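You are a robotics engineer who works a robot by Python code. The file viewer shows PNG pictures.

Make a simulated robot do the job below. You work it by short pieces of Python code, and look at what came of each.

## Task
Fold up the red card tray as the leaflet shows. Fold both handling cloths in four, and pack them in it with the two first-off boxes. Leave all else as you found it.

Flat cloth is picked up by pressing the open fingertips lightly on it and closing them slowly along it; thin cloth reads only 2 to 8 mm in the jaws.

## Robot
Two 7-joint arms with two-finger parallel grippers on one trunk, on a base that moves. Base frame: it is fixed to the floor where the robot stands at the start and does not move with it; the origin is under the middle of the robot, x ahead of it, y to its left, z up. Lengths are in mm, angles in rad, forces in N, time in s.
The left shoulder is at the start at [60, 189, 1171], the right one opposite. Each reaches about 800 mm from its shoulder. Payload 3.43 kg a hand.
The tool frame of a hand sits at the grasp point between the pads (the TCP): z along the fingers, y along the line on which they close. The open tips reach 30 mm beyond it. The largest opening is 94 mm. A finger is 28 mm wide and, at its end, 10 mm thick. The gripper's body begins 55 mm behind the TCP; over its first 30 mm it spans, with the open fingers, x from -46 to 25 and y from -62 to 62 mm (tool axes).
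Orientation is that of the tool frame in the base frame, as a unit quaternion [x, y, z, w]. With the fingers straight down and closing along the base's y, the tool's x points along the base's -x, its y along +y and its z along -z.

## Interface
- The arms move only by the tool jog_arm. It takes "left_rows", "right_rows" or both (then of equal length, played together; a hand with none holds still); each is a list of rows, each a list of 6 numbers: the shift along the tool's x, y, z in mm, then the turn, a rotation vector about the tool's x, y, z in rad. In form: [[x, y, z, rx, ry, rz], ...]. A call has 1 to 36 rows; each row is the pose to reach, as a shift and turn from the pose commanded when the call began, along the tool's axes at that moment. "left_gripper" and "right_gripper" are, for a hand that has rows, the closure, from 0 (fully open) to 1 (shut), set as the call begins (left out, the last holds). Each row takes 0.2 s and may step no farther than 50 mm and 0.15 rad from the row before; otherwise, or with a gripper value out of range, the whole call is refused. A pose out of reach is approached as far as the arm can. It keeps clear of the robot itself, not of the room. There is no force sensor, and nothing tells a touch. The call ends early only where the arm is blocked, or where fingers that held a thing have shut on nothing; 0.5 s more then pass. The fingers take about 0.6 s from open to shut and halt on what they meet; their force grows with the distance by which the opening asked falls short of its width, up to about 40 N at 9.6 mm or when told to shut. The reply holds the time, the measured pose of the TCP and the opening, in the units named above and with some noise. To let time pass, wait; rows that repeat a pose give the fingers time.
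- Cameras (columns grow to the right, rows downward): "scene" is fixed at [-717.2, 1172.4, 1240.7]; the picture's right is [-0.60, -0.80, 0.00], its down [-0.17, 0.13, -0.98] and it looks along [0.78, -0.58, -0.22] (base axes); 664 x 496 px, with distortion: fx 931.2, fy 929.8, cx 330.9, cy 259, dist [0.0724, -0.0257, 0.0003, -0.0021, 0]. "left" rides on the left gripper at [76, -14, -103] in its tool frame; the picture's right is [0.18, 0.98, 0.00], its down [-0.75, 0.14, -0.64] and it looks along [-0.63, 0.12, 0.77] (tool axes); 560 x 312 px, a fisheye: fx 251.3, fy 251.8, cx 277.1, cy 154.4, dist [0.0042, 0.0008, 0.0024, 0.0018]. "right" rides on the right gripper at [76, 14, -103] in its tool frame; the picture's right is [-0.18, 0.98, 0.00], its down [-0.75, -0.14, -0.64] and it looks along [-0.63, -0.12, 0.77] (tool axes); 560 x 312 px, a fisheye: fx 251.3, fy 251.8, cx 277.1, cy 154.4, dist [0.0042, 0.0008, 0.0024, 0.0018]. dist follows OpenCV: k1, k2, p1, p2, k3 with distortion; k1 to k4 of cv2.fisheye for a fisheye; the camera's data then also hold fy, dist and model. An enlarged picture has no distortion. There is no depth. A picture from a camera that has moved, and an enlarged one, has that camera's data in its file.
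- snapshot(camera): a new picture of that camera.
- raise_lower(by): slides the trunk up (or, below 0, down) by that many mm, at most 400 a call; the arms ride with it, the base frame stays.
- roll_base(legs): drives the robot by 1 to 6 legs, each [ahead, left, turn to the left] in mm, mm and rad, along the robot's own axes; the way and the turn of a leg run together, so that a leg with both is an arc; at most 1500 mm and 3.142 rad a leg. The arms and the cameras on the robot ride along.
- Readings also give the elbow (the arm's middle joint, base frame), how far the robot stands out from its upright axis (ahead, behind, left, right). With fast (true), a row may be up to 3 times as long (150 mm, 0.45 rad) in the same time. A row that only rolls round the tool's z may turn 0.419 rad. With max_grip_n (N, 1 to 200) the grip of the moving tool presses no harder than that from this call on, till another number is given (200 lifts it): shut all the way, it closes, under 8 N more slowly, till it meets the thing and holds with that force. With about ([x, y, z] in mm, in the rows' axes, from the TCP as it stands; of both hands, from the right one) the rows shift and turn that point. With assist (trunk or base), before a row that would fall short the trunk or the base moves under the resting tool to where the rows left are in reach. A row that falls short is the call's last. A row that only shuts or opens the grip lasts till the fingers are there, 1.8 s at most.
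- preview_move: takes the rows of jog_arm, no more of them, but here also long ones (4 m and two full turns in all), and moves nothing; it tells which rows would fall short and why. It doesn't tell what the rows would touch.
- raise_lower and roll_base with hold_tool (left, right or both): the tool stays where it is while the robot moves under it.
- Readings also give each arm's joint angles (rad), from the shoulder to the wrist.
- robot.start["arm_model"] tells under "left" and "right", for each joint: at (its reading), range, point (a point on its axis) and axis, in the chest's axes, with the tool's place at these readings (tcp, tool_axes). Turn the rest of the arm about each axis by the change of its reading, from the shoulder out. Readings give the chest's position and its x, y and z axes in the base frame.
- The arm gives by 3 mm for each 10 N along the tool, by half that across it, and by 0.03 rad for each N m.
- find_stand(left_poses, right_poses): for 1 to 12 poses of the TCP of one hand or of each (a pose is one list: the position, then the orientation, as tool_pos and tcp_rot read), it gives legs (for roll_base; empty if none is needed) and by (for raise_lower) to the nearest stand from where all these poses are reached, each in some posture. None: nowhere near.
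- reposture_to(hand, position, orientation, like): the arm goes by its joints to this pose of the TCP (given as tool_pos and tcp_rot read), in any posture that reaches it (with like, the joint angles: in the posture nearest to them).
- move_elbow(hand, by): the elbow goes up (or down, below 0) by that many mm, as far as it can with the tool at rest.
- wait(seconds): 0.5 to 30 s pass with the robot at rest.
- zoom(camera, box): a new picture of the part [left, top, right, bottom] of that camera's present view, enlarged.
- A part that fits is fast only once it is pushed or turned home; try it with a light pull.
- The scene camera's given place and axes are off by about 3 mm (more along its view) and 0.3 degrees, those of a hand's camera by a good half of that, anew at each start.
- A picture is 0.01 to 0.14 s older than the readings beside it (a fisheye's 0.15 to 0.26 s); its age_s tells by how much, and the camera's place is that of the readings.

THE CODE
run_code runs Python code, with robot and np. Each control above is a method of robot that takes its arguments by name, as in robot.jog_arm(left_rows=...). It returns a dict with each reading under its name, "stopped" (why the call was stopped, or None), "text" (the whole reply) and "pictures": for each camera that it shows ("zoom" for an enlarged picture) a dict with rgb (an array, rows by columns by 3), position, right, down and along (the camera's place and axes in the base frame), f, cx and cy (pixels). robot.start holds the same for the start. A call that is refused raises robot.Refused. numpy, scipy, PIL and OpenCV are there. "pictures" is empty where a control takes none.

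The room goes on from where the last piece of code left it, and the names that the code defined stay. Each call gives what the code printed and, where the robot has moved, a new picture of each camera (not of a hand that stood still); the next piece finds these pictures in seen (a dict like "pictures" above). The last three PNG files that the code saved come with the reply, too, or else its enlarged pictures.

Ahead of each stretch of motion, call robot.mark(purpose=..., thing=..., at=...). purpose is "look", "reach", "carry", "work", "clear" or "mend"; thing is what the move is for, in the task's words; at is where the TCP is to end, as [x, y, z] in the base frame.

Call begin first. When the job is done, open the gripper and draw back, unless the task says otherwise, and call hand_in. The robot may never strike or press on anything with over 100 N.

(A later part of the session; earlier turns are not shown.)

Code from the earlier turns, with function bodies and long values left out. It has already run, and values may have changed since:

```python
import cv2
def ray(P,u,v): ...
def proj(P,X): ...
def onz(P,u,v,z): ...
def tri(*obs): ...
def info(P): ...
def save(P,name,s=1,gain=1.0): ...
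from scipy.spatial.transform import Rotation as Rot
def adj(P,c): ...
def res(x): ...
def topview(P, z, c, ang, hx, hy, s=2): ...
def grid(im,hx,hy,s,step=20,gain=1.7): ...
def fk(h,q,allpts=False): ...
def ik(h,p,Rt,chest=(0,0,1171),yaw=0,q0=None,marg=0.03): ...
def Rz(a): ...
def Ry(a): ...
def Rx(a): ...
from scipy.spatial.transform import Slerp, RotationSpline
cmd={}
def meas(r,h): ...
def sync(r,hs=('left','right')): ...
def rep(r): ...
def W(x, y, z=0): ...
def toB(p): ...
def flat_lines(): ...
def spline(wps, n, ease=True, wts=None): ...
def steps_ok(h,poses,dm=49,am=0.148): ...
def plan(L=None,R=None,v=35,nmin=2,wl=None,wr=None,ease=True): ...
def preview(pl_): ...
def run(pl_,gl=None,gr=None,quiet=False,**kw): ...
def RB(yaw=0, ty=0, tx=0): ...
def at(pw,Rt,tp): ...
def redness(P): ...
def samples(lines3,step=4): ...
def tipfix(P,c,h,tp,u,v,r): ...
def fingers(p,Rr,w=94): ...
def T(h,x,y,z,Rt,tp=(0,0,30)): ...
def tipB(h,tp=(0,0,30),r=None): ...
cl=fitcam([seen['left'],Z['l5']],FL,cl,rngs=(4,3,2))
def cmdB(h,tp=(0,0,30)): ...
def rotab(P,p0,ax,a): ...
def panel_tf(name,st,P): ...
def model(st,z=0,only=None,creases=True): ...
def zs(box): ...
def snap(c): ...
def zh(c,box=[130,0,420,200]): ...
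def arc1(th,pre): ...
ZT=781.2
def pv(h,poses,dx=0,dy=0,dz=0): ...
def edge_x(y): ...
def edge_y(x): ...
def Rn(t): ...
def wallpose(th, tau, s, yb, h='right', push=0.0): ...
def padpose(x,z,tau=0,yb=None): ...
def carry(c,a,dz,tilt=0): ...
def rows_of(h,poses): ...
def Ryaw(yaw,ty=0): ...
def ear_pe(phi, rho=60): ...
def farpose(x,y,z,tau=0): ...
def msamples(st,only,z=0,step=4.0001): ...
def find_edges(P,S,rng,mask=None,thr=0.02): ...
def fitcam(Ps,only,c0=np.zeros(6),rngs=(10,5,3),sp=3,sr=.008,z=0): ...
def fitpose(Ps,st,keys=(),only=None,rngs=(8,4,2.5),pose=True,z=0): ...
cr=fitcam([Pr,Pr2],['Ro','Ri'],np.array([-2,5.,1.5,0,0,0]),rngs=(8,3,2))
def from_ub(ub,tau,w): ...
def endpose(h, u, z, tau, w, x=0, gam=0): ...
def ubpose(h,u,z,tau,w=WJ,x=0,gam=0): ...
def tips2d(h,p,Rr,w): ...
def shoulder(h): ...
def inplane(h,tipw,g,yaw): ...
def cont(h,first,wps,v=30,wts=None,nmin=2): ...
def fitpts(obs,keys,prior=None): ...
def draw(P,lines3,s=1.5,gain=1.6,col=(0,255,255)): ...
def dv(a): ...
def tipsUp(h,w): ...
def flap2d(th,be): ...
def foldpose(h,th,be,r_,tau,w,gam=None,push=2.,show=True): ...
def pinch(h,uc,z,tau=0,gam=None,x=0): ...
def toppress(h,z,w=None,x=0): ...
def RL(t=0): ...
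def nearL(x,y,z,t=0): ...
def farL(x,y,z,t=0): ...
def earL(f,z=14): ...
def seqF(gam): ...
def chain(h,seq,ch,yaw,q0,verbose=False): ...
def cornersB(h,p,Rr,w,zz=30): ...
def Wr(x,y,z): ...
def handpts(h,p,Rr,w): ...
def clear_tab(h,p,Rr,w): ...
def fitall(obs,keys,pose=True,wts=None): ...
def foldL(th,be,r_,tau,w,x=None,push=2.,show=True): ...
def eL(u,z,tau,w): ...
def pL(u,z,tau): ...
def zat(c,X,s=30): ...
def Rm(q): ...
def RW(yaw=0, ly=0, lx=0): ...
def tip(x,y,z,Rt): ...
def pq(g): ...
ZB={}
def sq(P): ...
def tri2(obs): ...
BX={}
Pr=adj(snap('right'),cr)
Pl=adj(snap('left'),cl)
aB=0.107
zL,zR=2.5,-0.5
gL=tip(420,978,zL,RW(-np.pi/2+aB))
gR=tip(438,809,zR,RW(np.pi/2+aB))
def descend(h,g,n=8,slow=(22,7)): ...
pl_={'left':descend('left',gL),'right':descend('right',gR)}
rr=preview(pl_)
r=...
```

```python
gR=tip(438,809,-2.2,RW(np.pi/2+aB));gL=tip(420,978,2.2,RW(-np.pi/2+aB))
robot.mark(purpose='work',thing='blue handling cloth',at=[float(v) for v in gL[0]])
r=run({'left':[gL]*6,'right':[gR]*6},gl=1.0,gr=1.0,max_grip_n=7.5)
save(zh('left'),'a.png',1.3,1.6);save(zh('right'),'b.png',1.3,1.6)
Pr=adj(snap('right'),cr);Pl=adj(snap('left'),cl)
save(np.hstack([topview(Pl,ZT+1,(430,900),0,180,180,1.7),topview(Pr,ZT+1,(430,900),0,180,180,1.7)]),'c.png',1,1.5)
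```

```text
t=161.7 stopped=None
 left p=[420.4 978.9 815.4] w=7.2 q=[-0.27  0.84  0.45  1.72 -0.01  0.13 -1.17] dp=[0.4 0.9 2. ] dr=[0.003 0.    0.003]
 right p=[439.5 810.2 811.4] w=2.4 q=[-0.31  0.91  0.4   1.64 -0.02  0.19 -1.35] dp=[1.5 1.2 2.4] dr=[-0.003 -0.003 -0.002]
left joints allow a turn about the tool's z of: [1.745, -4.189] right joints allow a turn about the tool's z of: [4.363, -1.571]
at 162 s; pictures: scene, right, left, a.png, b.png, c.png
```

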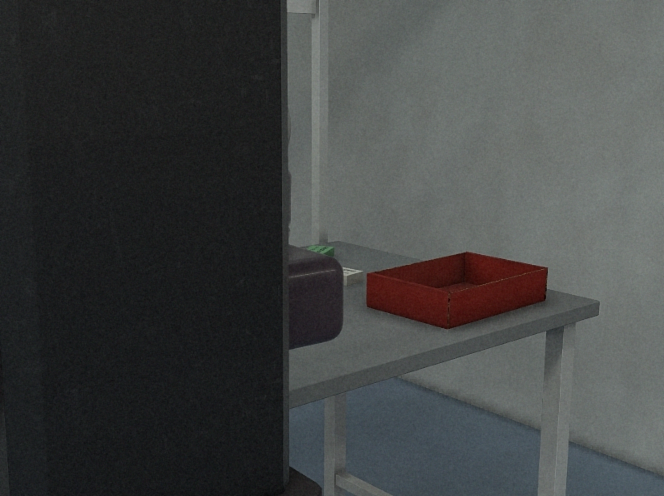

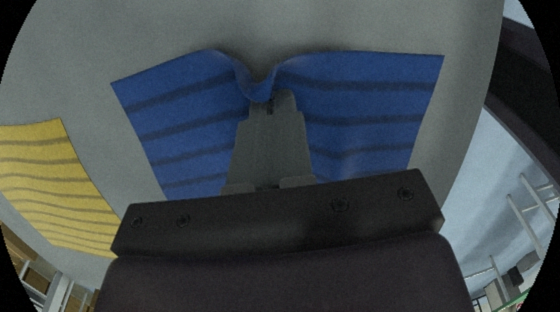

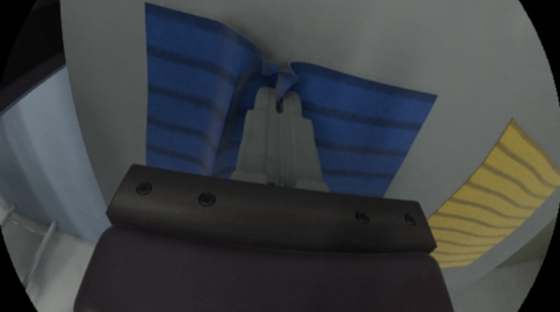

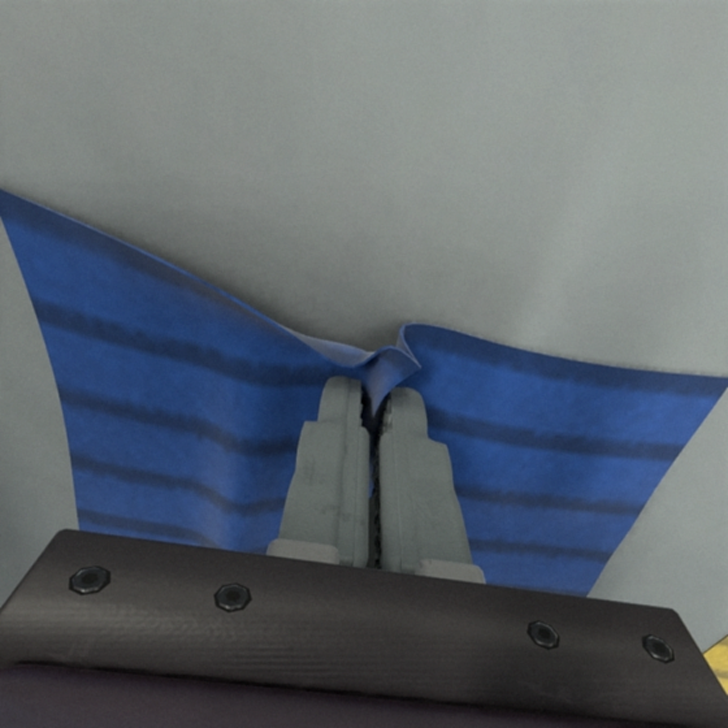

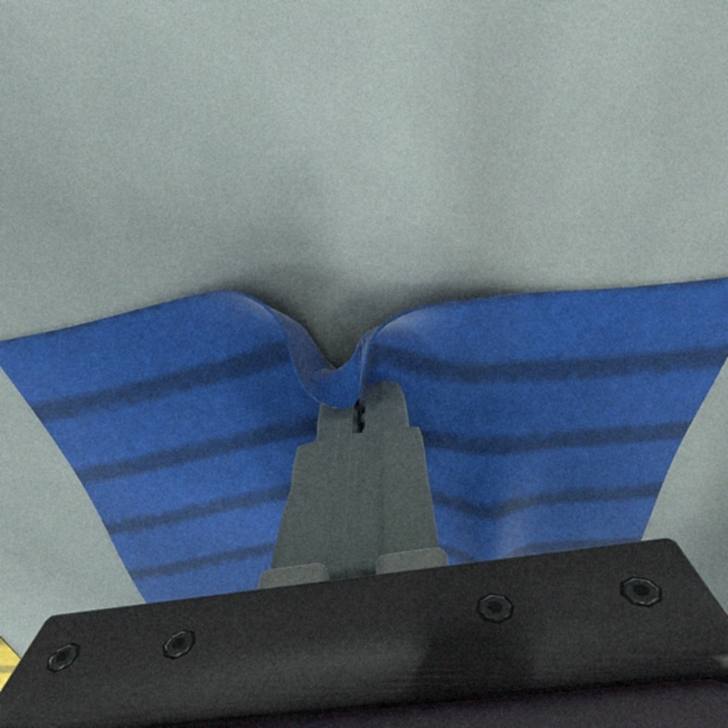

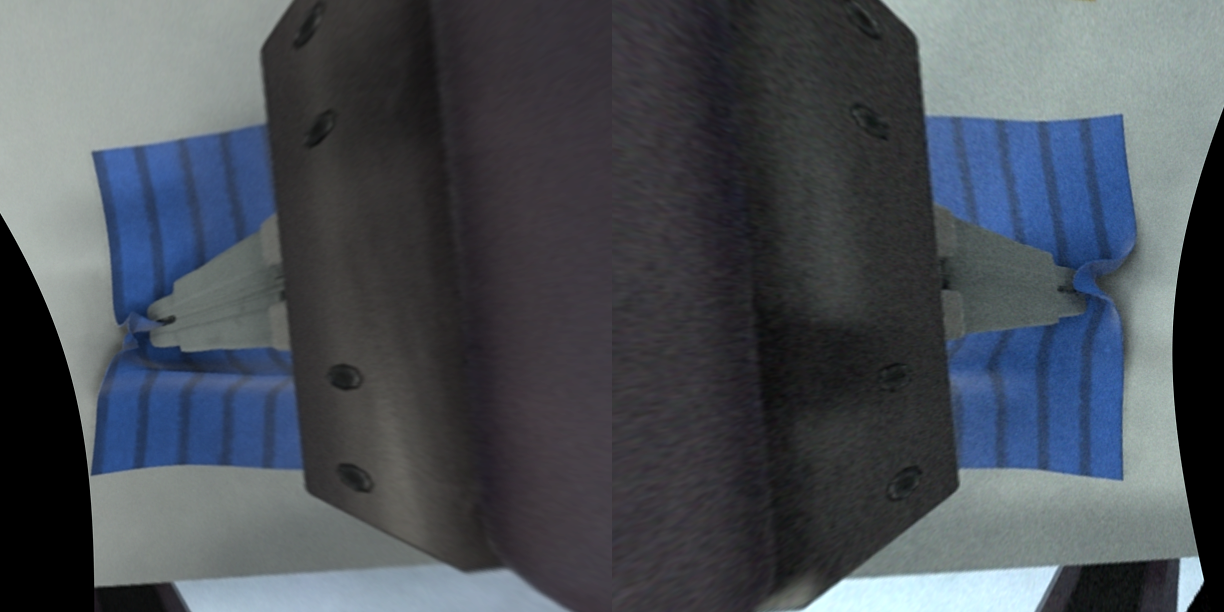

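```python
def pairpose(xc,yc,z,a,half,lean=0,ip=True):
    o={}
    for h,s in(('left',1),('right',-1)):
        t=np.array([xc-s*half*np.sin(a),yc+s*half*np.cos(a),ZT+z+(3.0 if h=='left' else 0)])
        o[h]=inplane(h,t,lean,-s*np.pi/2+a) if ip else at(t,RW(-s*np.pi/2+a,lean),[0,0,30])
    return o
def pairplan(keys,half):
    L=[pairpose(*k_[:4],half,k_[4]) for k_ in keys];return {h:[l[h] for l in L] for h in('left','right')}
keys=[(429,893.5,8,aB,0),(431,893.5,28,aB,0),(437,893.5,56,aB,0),(449,893.5,84,.1,1),(467,893,106,.085,2),(490,893,120,.07,4),(511,893,126,.06,6),(524,893,127,.05,8),(528,893,126,.05,8)]
pl_=pairplan(keys,85.5);print([steps_ok(h,pl_[h]) for h in pl_]);rr=preview(pl_)
if 'every row' in rr['text']:
    robot.mark(purpose='work',thing='blue handling cloth',at=[float(v) for v in pl_['left'][-1][0]])
    r=run(pl_,gl=1.0,gr=1.0,max_grip_n=20)
    save(zh('left'),'a.png',1.3,1.6);save(zh('right'),'b.png',1.3,1.6)
```

```text
[True, True]
preview: every row is in reach
t=164.3 stopped=None
 left p=[519.9 979.9 939.8] w=2.0 q=[-0.21  0.66  0.28  1.66  0.01  0.4  -1.31] dp=[ 0.2  0.6 -0.1] dr=[-0.003 -0.     0.001]
 right p=[528.9 807.5 937. ] w=2.0 q=[-0.25  0.72  0.26  1.6  -0.    0.43 -1.38] dp=[0.7 0.9 0.1] dr=[ 0.     0.002 -0.002]
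left joints allow a turn about the tool's z of: [1.571, -4.189] right joints allow a turn about the tool's z of: [4.363, -1.571]
at 165 s; pictures: scene, right, left, a.png, b.png
```

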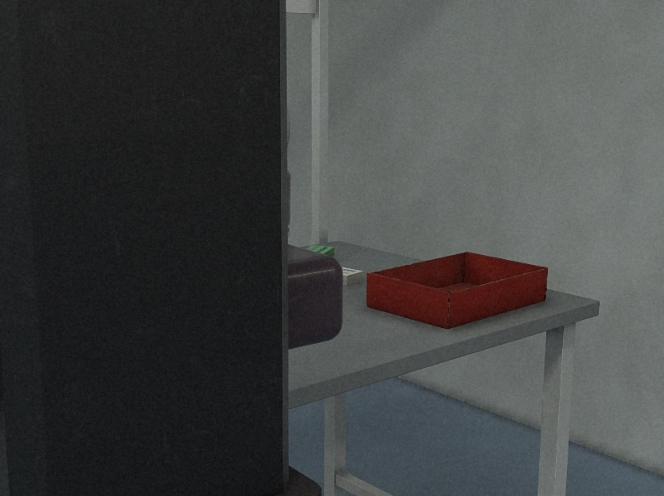

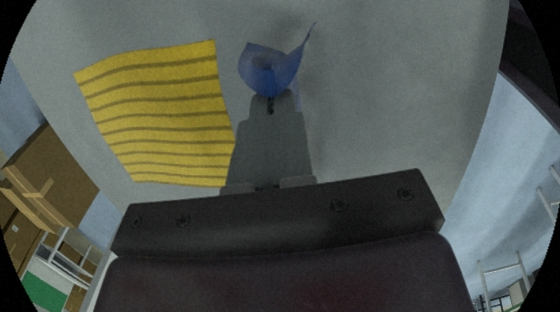

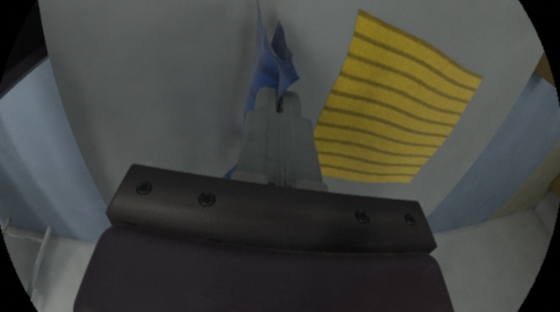

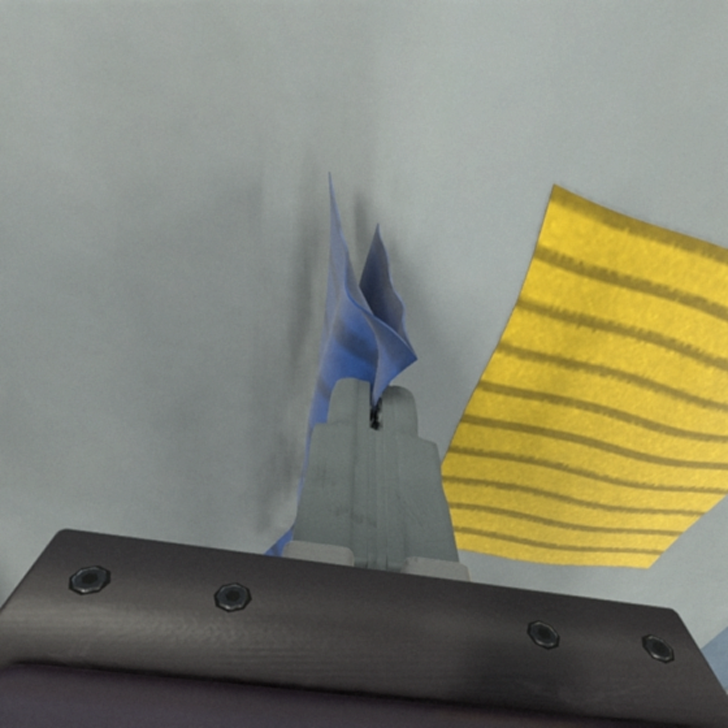

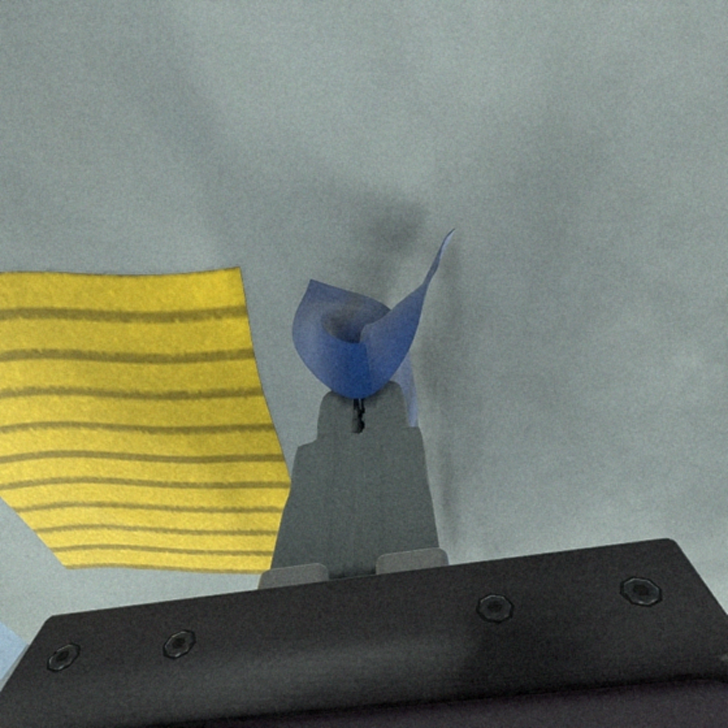

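```python
keys=[(524,893,118,.05,11),(514,893,106,.05,15),(499,893,91,.05,19),(481,893,75,.05,23),(462,893,59,.05,27),(443,893,44,.05,31),(424,893,31,.05,34),(407,893,22,.05,37),(394,893,18,.05,38),(388,893,17,.05,38)]
pl_=pairplan(keys,86);print([steps_ok(h,pl_[h]) for h in pl_]);rr=preview(pl_)
for h in pl_: print(clear_tab(h,*pl_[h][-1],26)[0])
if 'every row' in rr['text']:
    robot.mark(purpose='work',thing='blue handling cloth',at=[float(v) for v in pl_['left'][-1][0]])
    r=run(pl_)
    save(zh('left'),'a.png',1.3,1.6);save(zh('right'),'b.png',1.3,1.6)
    Pr=adj(snap('right'),cr);Pl=adj(snap('left'),cl)
    save(np.hstack([topview(Pl,ZT+2,(430,900),0,150,180,1.7),topview(Pr,ZT+2,(430,900),0,150,180,1.7)]),'c.png',1,1.5)
```

```text
[True, True]
preview: every row is in reach
1.7
2.8
t=167.3 stopped=None
 left p=[366.1 983.6 825. ] w=2.0 q=[-0.3   0.78  0.82  2.04 -0.   -1.17 -1.21] dp=[-0.  -1.   0.2] dr=[-0.004 -0.002 -0.003]
 right p=[375.1 803.5 822.8] w=2.0 q=[-0.35  0.72  0.88  1.95 -0.   -1.09 -1.28] dp=[0.2 2.5 1. ] dr=[ 0.003 -0.005  0.007]
left joints allow a turn about the tool's z of: [1.745, -4.189] right joints allow a turn about the tool's z of: [4.189, -1.571]
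at 167 s; pictures: scene, right, left, a.png, b.png, c.png
```

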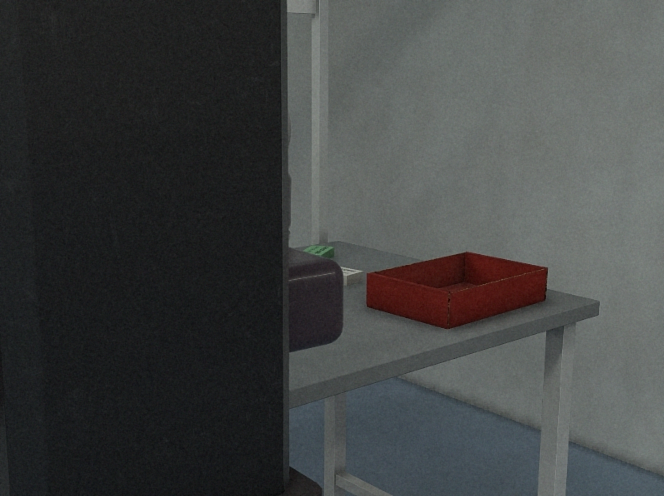

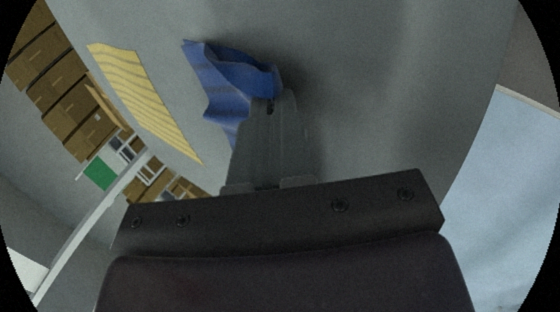

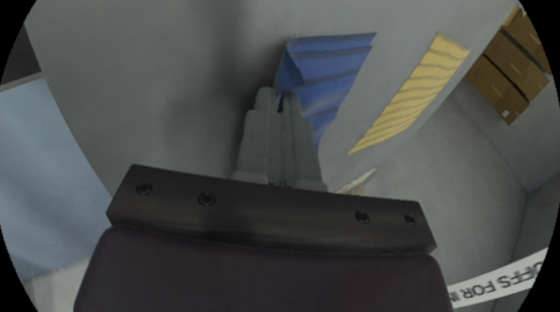

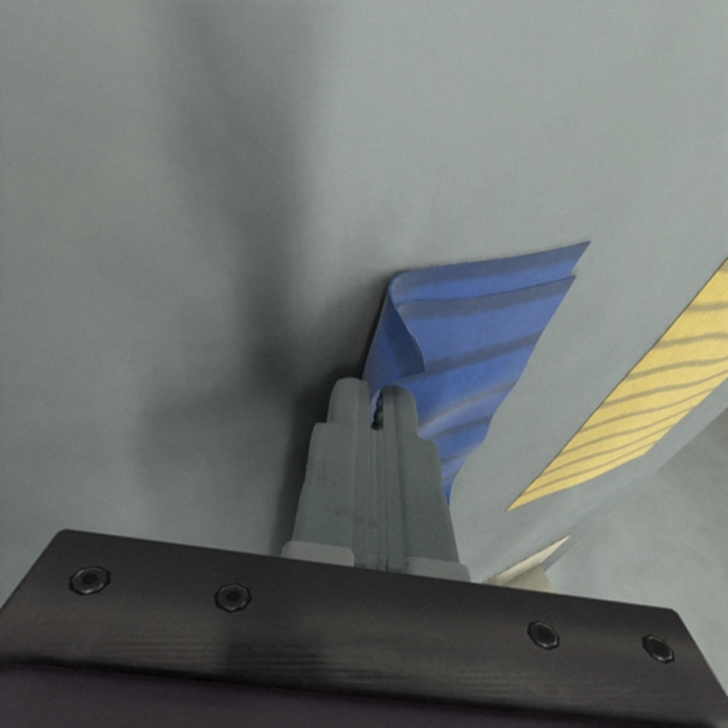

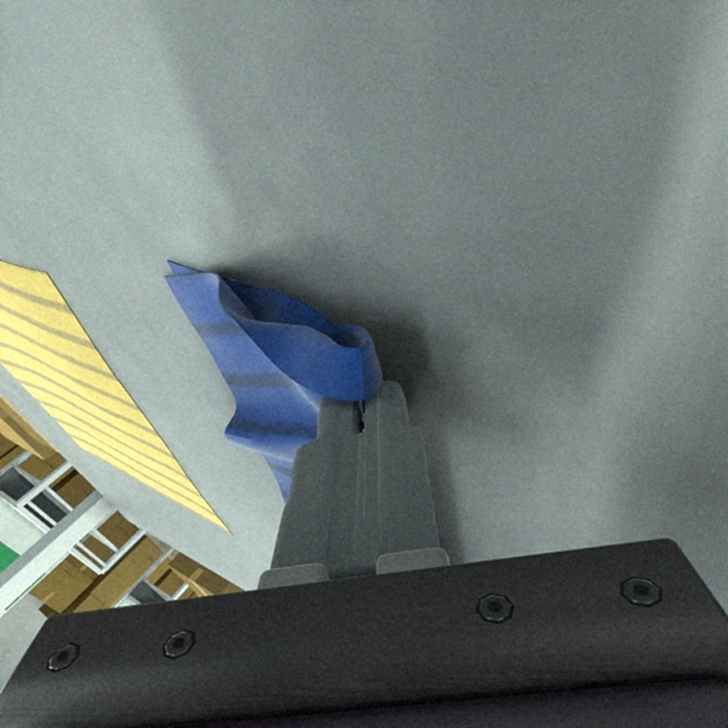

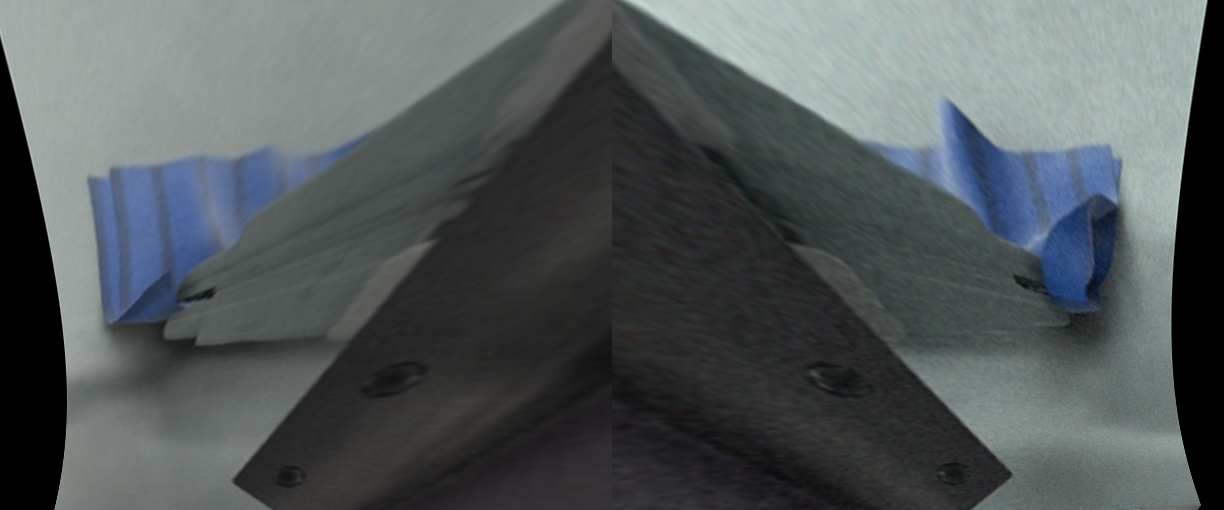

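```python
keys=[(386,893,18,.05,38,86),(376,893,19,.05,38,87),(360,893,24,.05,37,89),(348,893,42,.05,32,93),(348,892,72,.04,25,100),(362,891,105,.03,18,110),(385,890,135,.02,11,120),(408,889,160,.01,5,128),(424,888,172,0,1,133),(430,888,175,0,0,135)]
L=[pairpose(*k_[:4],k_[5],k_[4]) for k_ in keys];pl_={h:[l[h] for l in L] for h in('left','right')}
print([steps_ok(h,pl_[h]) for h in pl_]);rr=preview(pl_)
if 'every row' in rr['text']:
    robot.mark(purpose='clear',thing='blue handling cloth',at=[float(v) for v in pl_['left'][-1][0]])
    r=run(pl_,gl=1-26/94,gr=1-26/94)
    ZL=adj(zh('left',[130,0,420,200]),cl);ZR=adj(zh('right',[130,0,420,200]),cr)
    save(ZL,'a.png',1.3,1.6);save(ZR,'b.png',1.3,1.6)
    save(np.hstack([topview(ZL,ZT+2,(430,900),0,130,170,1.8),topview(ZR,ZT+2,(430,900),0,130,170,1.8)]),'c.png',1,1.5)
```

```text
[True, True]
preview: every row is in reach
t=170.0 stopped=None
 left p=[ 430.  1024.6  989.7] w=26.0 q=[-0.14  0.46  0.18  2.02  0.    0.48 -1.42] dp=[0.  1.6 0.5] dr=[-0.     0.003 -0.   ]
 right p=[430.2 753.9 986.6] w=26.0 q=[-0.17  0.41  0.3   1.94 -0.    0.49 -1.41] dp=[0.2 0.9 0.4] dr=[-0.003  0.     0.003]
left joints allow a turn about the tool's z of: [1.571, -4.363] right joints allow a turn about the tool's z of: [4.363, -1.571]
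at 170 s; pictures: scene, right, left, a.png, b.png, c.png
```

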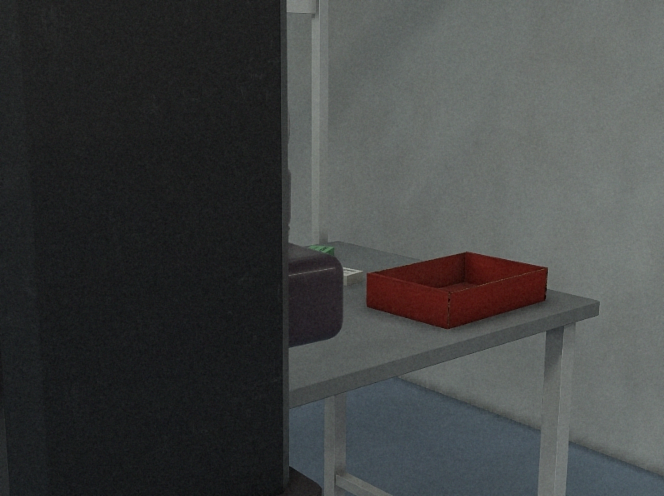

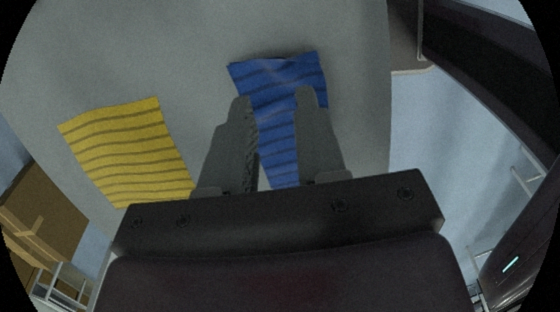

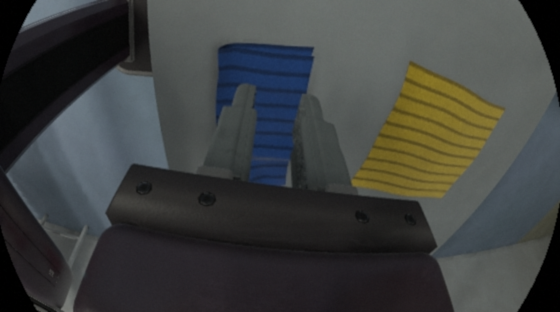

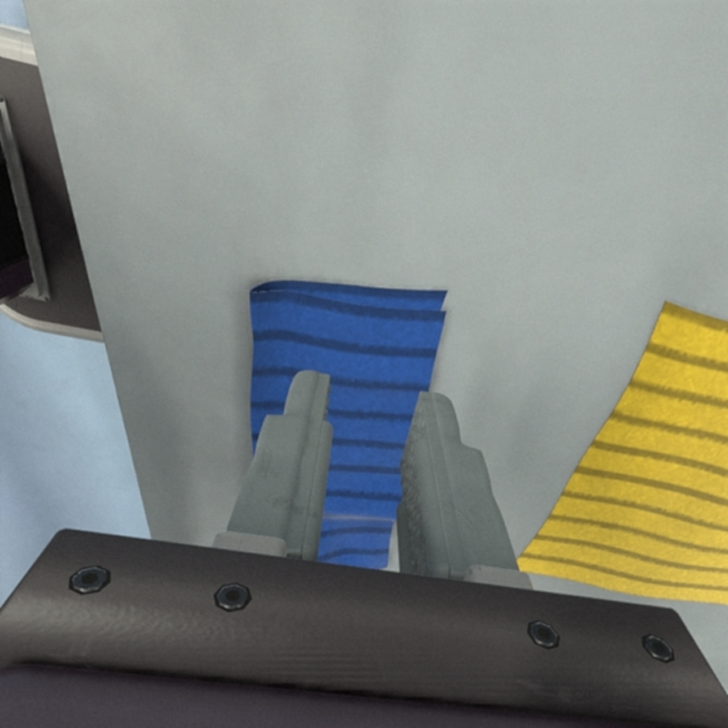

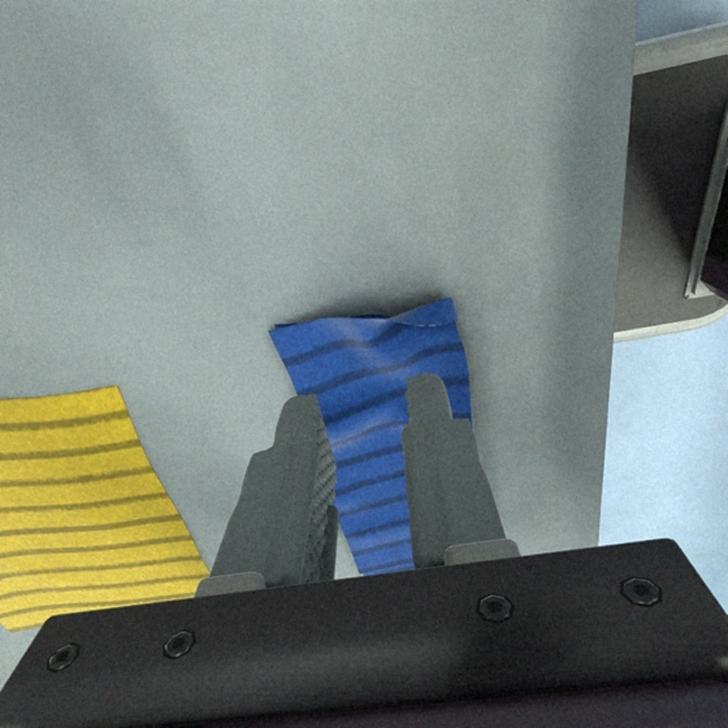

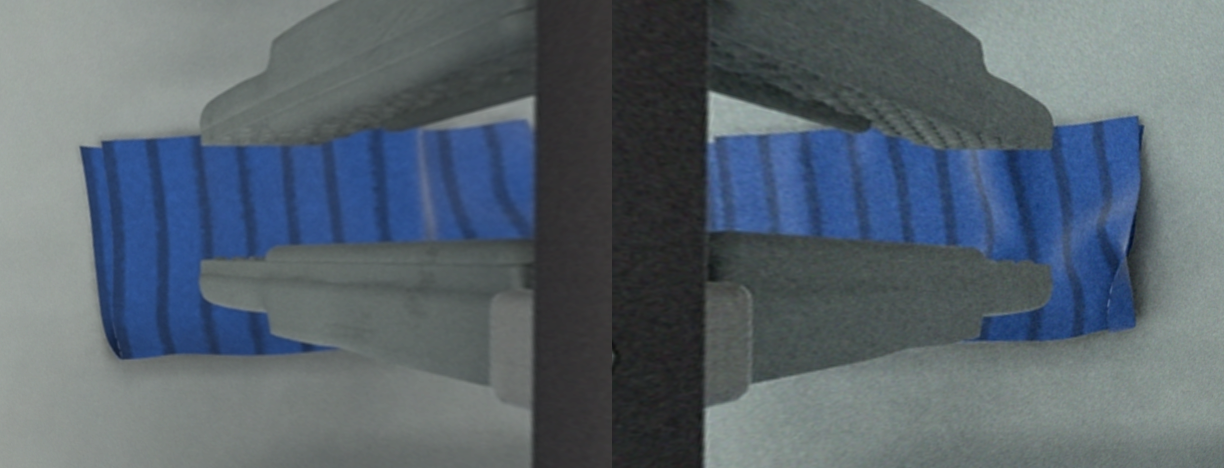

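```python
robot.mark(purpose='reach',thing='yellow handling cloth',at=[590.,1045.,989.])
r=robot.roll_base(legs=[[160,20,0]])
rep(r);print(r['chest position'],r['chest axes']);sync(r)
Pr=adj(snap('right'),cr);Pl=adj(snap('left'),cl)
save(np.hstack([topview(Pl,ZT+1,(620,900),0,300,180,1.7),topview(Pr,ZT+1,(620,900),0,300,180,1.7)]),'c.png',1,1.5)
```

```text
t=172.1 stopped=None
 left p=[ 589.2 1042.5  989.5] w=26.0 q=[-0.14  0.46  0.18  2.03  0.    0.48 -1.42] dp=[159.2  19.5   0.3] dr=[ 0.  0. -0.]
 right p=[589.9 772.3 986.9] w=26.0 q=[-0.17  0.41  0.3   1.94 -0.    0.49 -1.41] dp=[159.9  19.3   0.7] dr=[-0.001 -0.001  0.003]
[183.8, 905.6, 1170.5] [[1.0, -0.0077, -0.0012], [0.0077, 1.0, 0.0], [0.0012, 0.0, 1.0]]
at 172 s; pictures: scene, right, left, c.png
```

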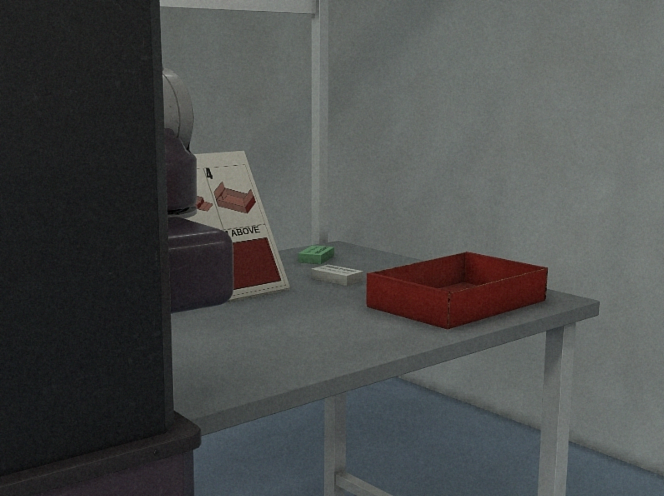

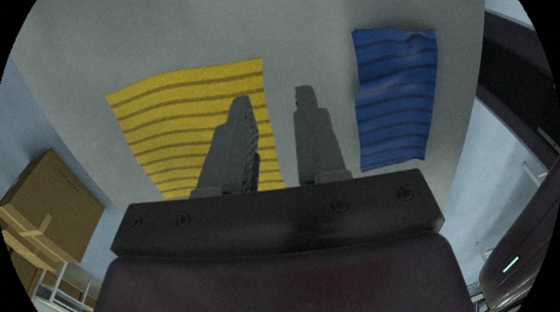

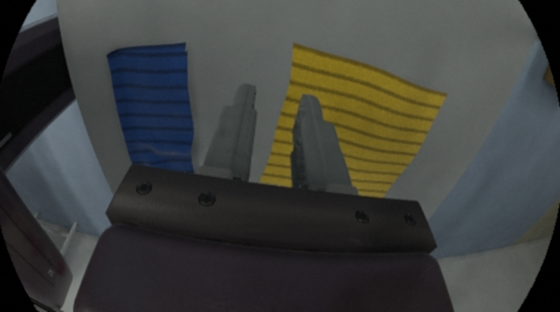

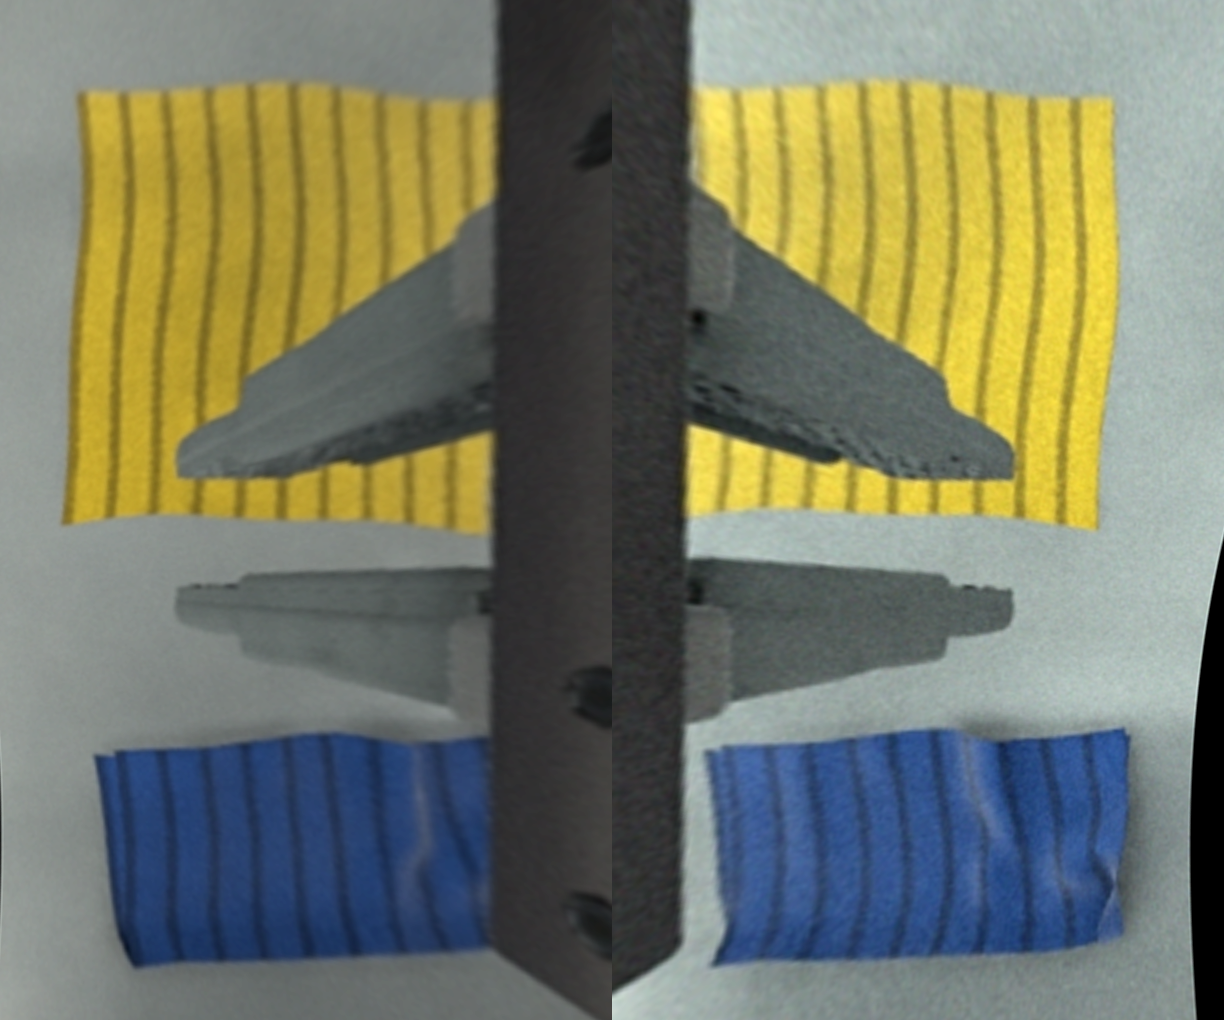

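```python
aY=-0.015
G=pairpose(738,914,-1.0,aY,100);gL,gR=G['left'],G['right']
def arcto(h,g,n=9,slow=(22,7),k=1.0):
    p0,Ra=cmd[h];dz=p0[2]-g[0][2];m=n-len(slow)-1
    t=np.arange(1,m+2)/(m+1)
    fx=np.sin(t*np.pi/2)**1.3;fz=0.35*t+0.65*(3*t**2-2*t**3)
    o=[]
    for a,b in zip(fx,fz):
        p=p0+a*(g[0]-p0);p[2]=p0[2]-b*(dz-slow[0]);o.append((p,Slerp([0,1],Rot.from_matrix([Ra,g[1]]))(min(a,1)).as_matrix()))
    return o+[(g[0]+[0,0,z],g[1]) for z in slow[1:]]+[g]
pl_={'left':arcto('left',gL),'right':arcto('right',gR)}
print([steps_ok(h,pl_[h]) for h in pl_]);rr=preview(pl_)
if all(steps_ok(h,pl_[h]) for h in pl_) and 'every row' in rr['text']:
    robot.mark(purpose='reach',thing='yellow handling cloth',at=[float(v) for v in gL[0]])
    r=run(pl_,gl=1-54/94,gr=1-54/94)
    Pr=adj(snap('right'),cr);Pl=adj(snap('left'),cl)
    save(np.hstack([topview(Pl,ZT+1,(738,914),0,150,170,1.8),topview(Pr,ZT+1,(738,914),0,150,170,1.8)]),'c.png',1,1.5)
```

```text
[True, True]
preview: every row is in reach
t=174.3 stopped=None
 left p=[ 740.5 1013.9  816.9] w=54.0 q=[-0.15  1.27  0.07  1.17 -0.    0.63 -1.43] dp=[ 1.  -0.1  3.7] dr=[ 0.     0.    -0.002]
 right p=[737.4 813.7 812.6] w=54.0 q=[-0.2   1.24  0.16  1.09 -0.    0.64 -1.36] dp=[ 0.9 -0.3  2.4] dr=[-0.    -0.006 -0.002]
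left joints allow a turn about the tool's z of: [1.571, -4.363] right joints allow a turn about the tool's z of: [4.363, -1.571]
at 174 s; pictures: scene, right, left, c.png
```

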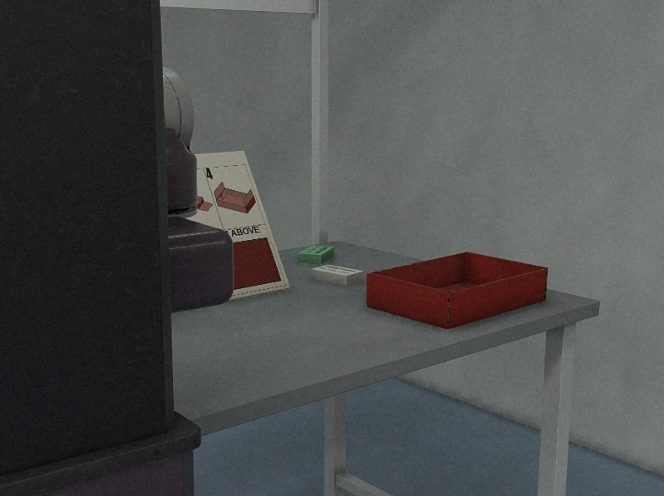

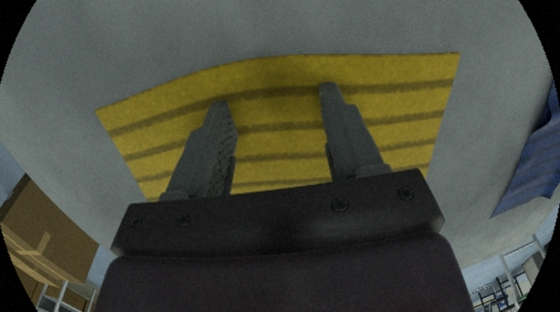

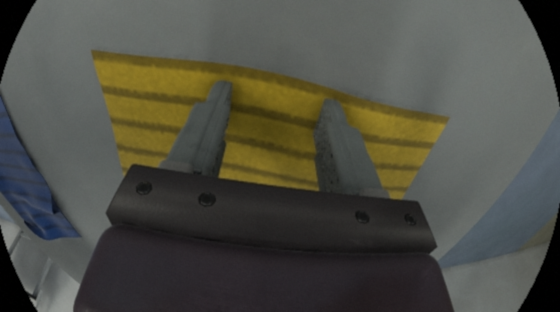

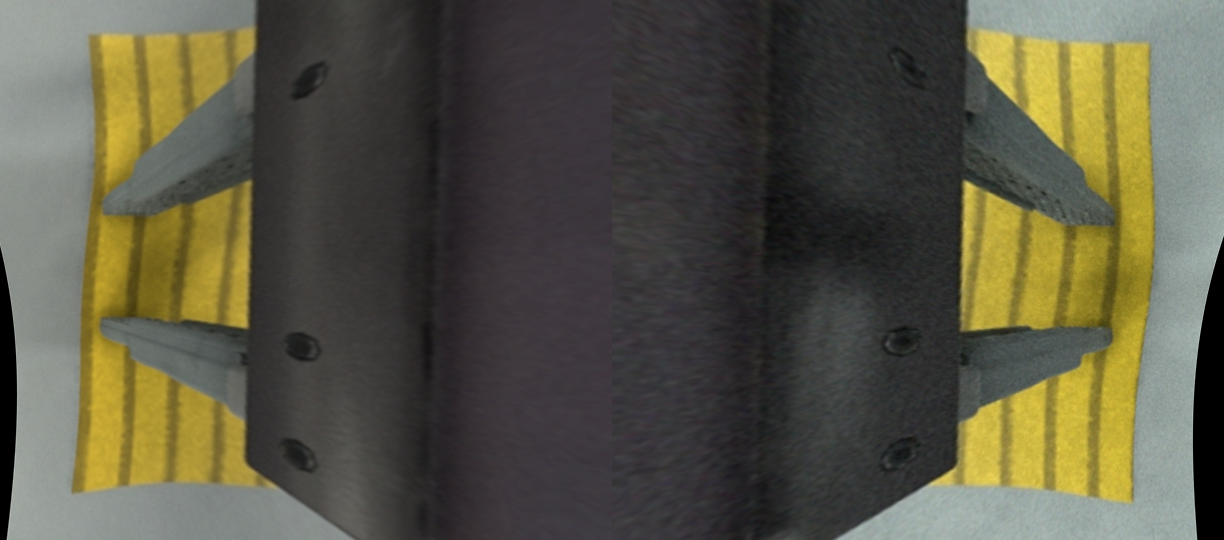

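```python
gL=(gL[0]+[0,0,1.3],gL[1])
robot.mark(purpose='work',thing='yellow handling cloth',at=[float(v) for v in gL[0]])
r=run({'left':[gL]*2,'right':[gR]*2},gl=1.0,gr=1.0,max_grip_n=7.5)
save(zh('left'),'a.png',1.3,1.6);save(zh('right'),'b.png',1.3,1.6)
Pr=adj(snap('right'),cr);Pl=adj(snap('left'),cl)
save(np.hstack([topview(Pl,ZT+1,(738,914),0,150,170,1.8),topview(Pr,ZT+1,(738,914),0,150,170,1.8)]),'c.png',1,1.5)
```

```text
t=176.3 stopped=None
 left p=[ 740.9 1013.6  816.9] w=28.0 q=[-0.15  1.27  0.07  1.17 -0.    0.63 -1.42] dp=[ 1.4 -0.4  2.4] dr=[ 0.003 -0.    -0.002]
 right p=[738.  814.  812.5] w=27.6 q=[-0.2   1.25  0.16  1.09 -0.01  0.64 -1.36] dp=[ 1.5 -0.   2.3] dr=[-0.001 -0.007  0.001]
left joints allow a turn about the tool's z of: [1.571, -4.363] right joints allow a turn about the tool's z of: [4.363, -1.571]
at 176 s; pictures: scene, right, left, a.png, b.png, c.png
```

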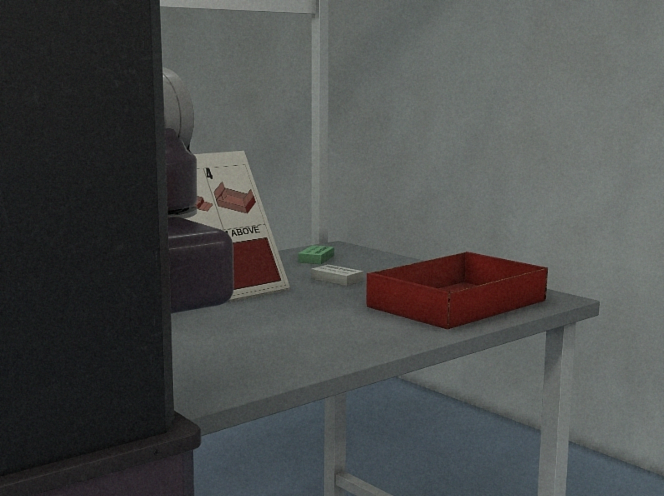

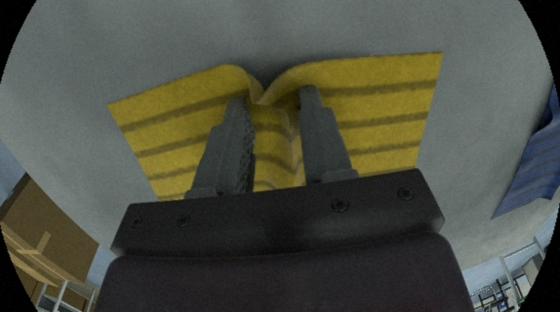

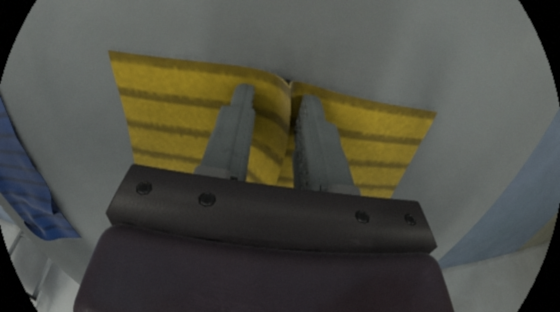

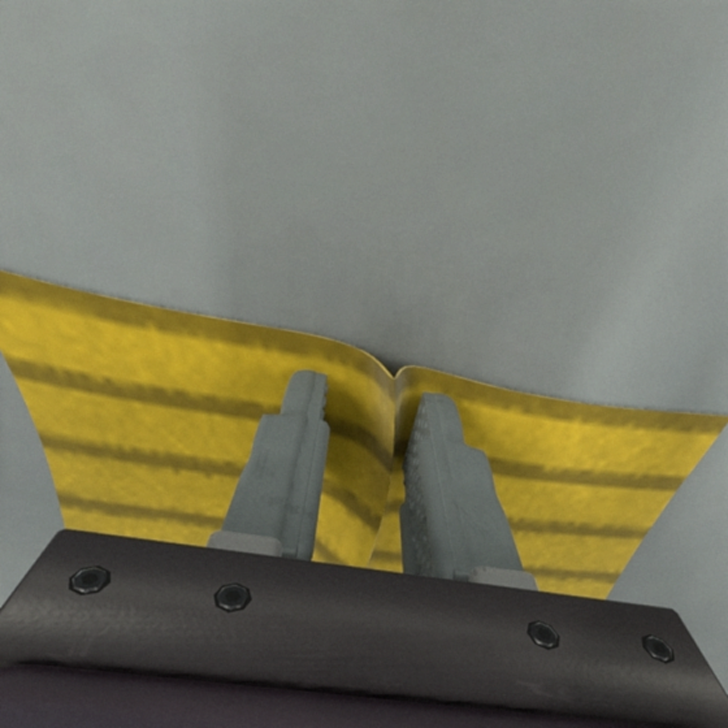

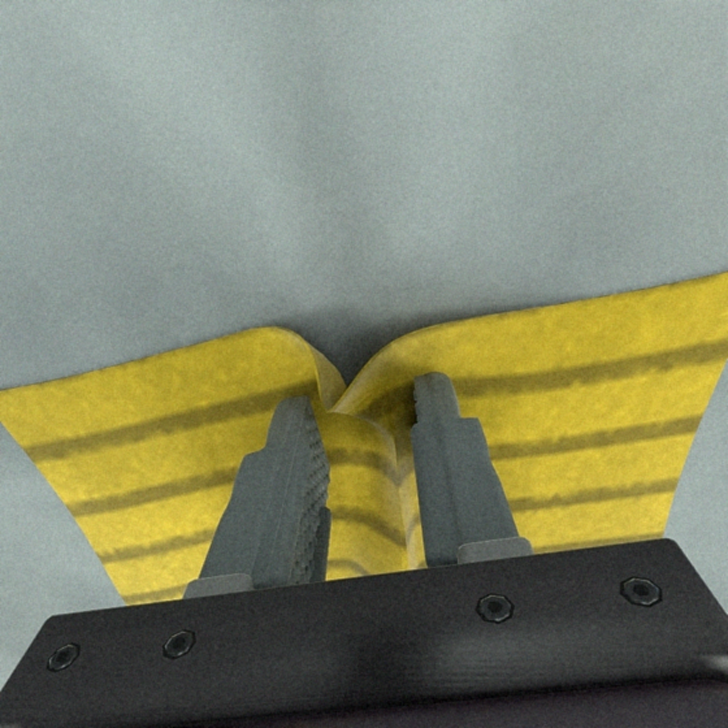

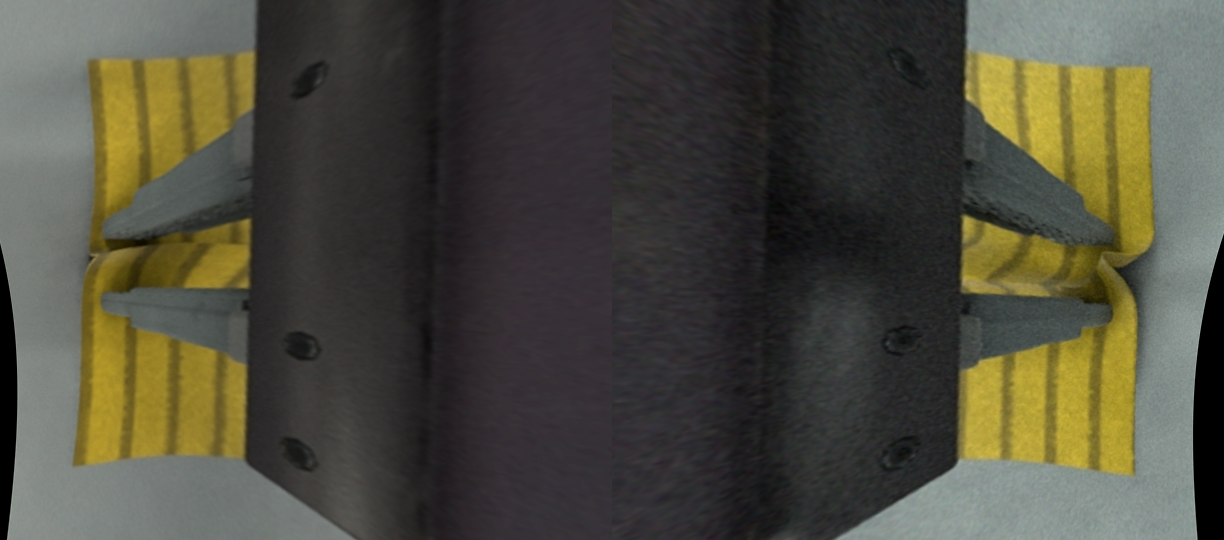

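```python
r=run({'left':[gL],'right':[gR]},gl=1.0,gr=1.0,max_grip_n=20)
if max(r['left_gripper_width'],r['right_gripper_width'])<9:
    keys=[(738,914,8,aY,0),(738,914,28,aY,0),(738,914,56,aY,1),(739,914,84,aY,2),(742,914,106,-.01,4),(747,914,120,0,6),(752,914,127,0,8),(754,914,127,0,9)]
    pl_=pairplan(keys,100.7);print([steps_ok(h,pl_[h]) for h in pl_]);rr=preview(pl_)
    if 'every row' in rr['text']:
        robot.mark(purpose='work',thing='yellow handling cloth',at=[float(v) for v in pl_['left'][-1][0]])
        r=run(pl_)
save(zh('left'),'a.png',1.3,1.6);save(zh('right'),'b.png',1.3,1.6)
```

```text
t=177.1 stopped=None
 left p=[ 740.8 1013.5  816.9] w=11.6 q=[-0.15  1.27  0.07  1.17 -0.    0.63 -1.42] dp=[ 1.3 -0.5  2.4] dr=[ 0.003 -0.    -0.002]
 right p=[737.7 813.8 812.7] w=11.2 q=[-0.2   1.25  0.16  1.09 -0.    0.64 -1.36] dp=[ 1.2 -0.2  2.5] dr=[-0.    -0.006  0.004]
left joints allow a turn about the tool's z of: [1.571, -4.363] right joints allow a turn about the tool's z of: [4.363, -1.571]
at 178 s; pictures: scene, right, left, a.png, b.png
```

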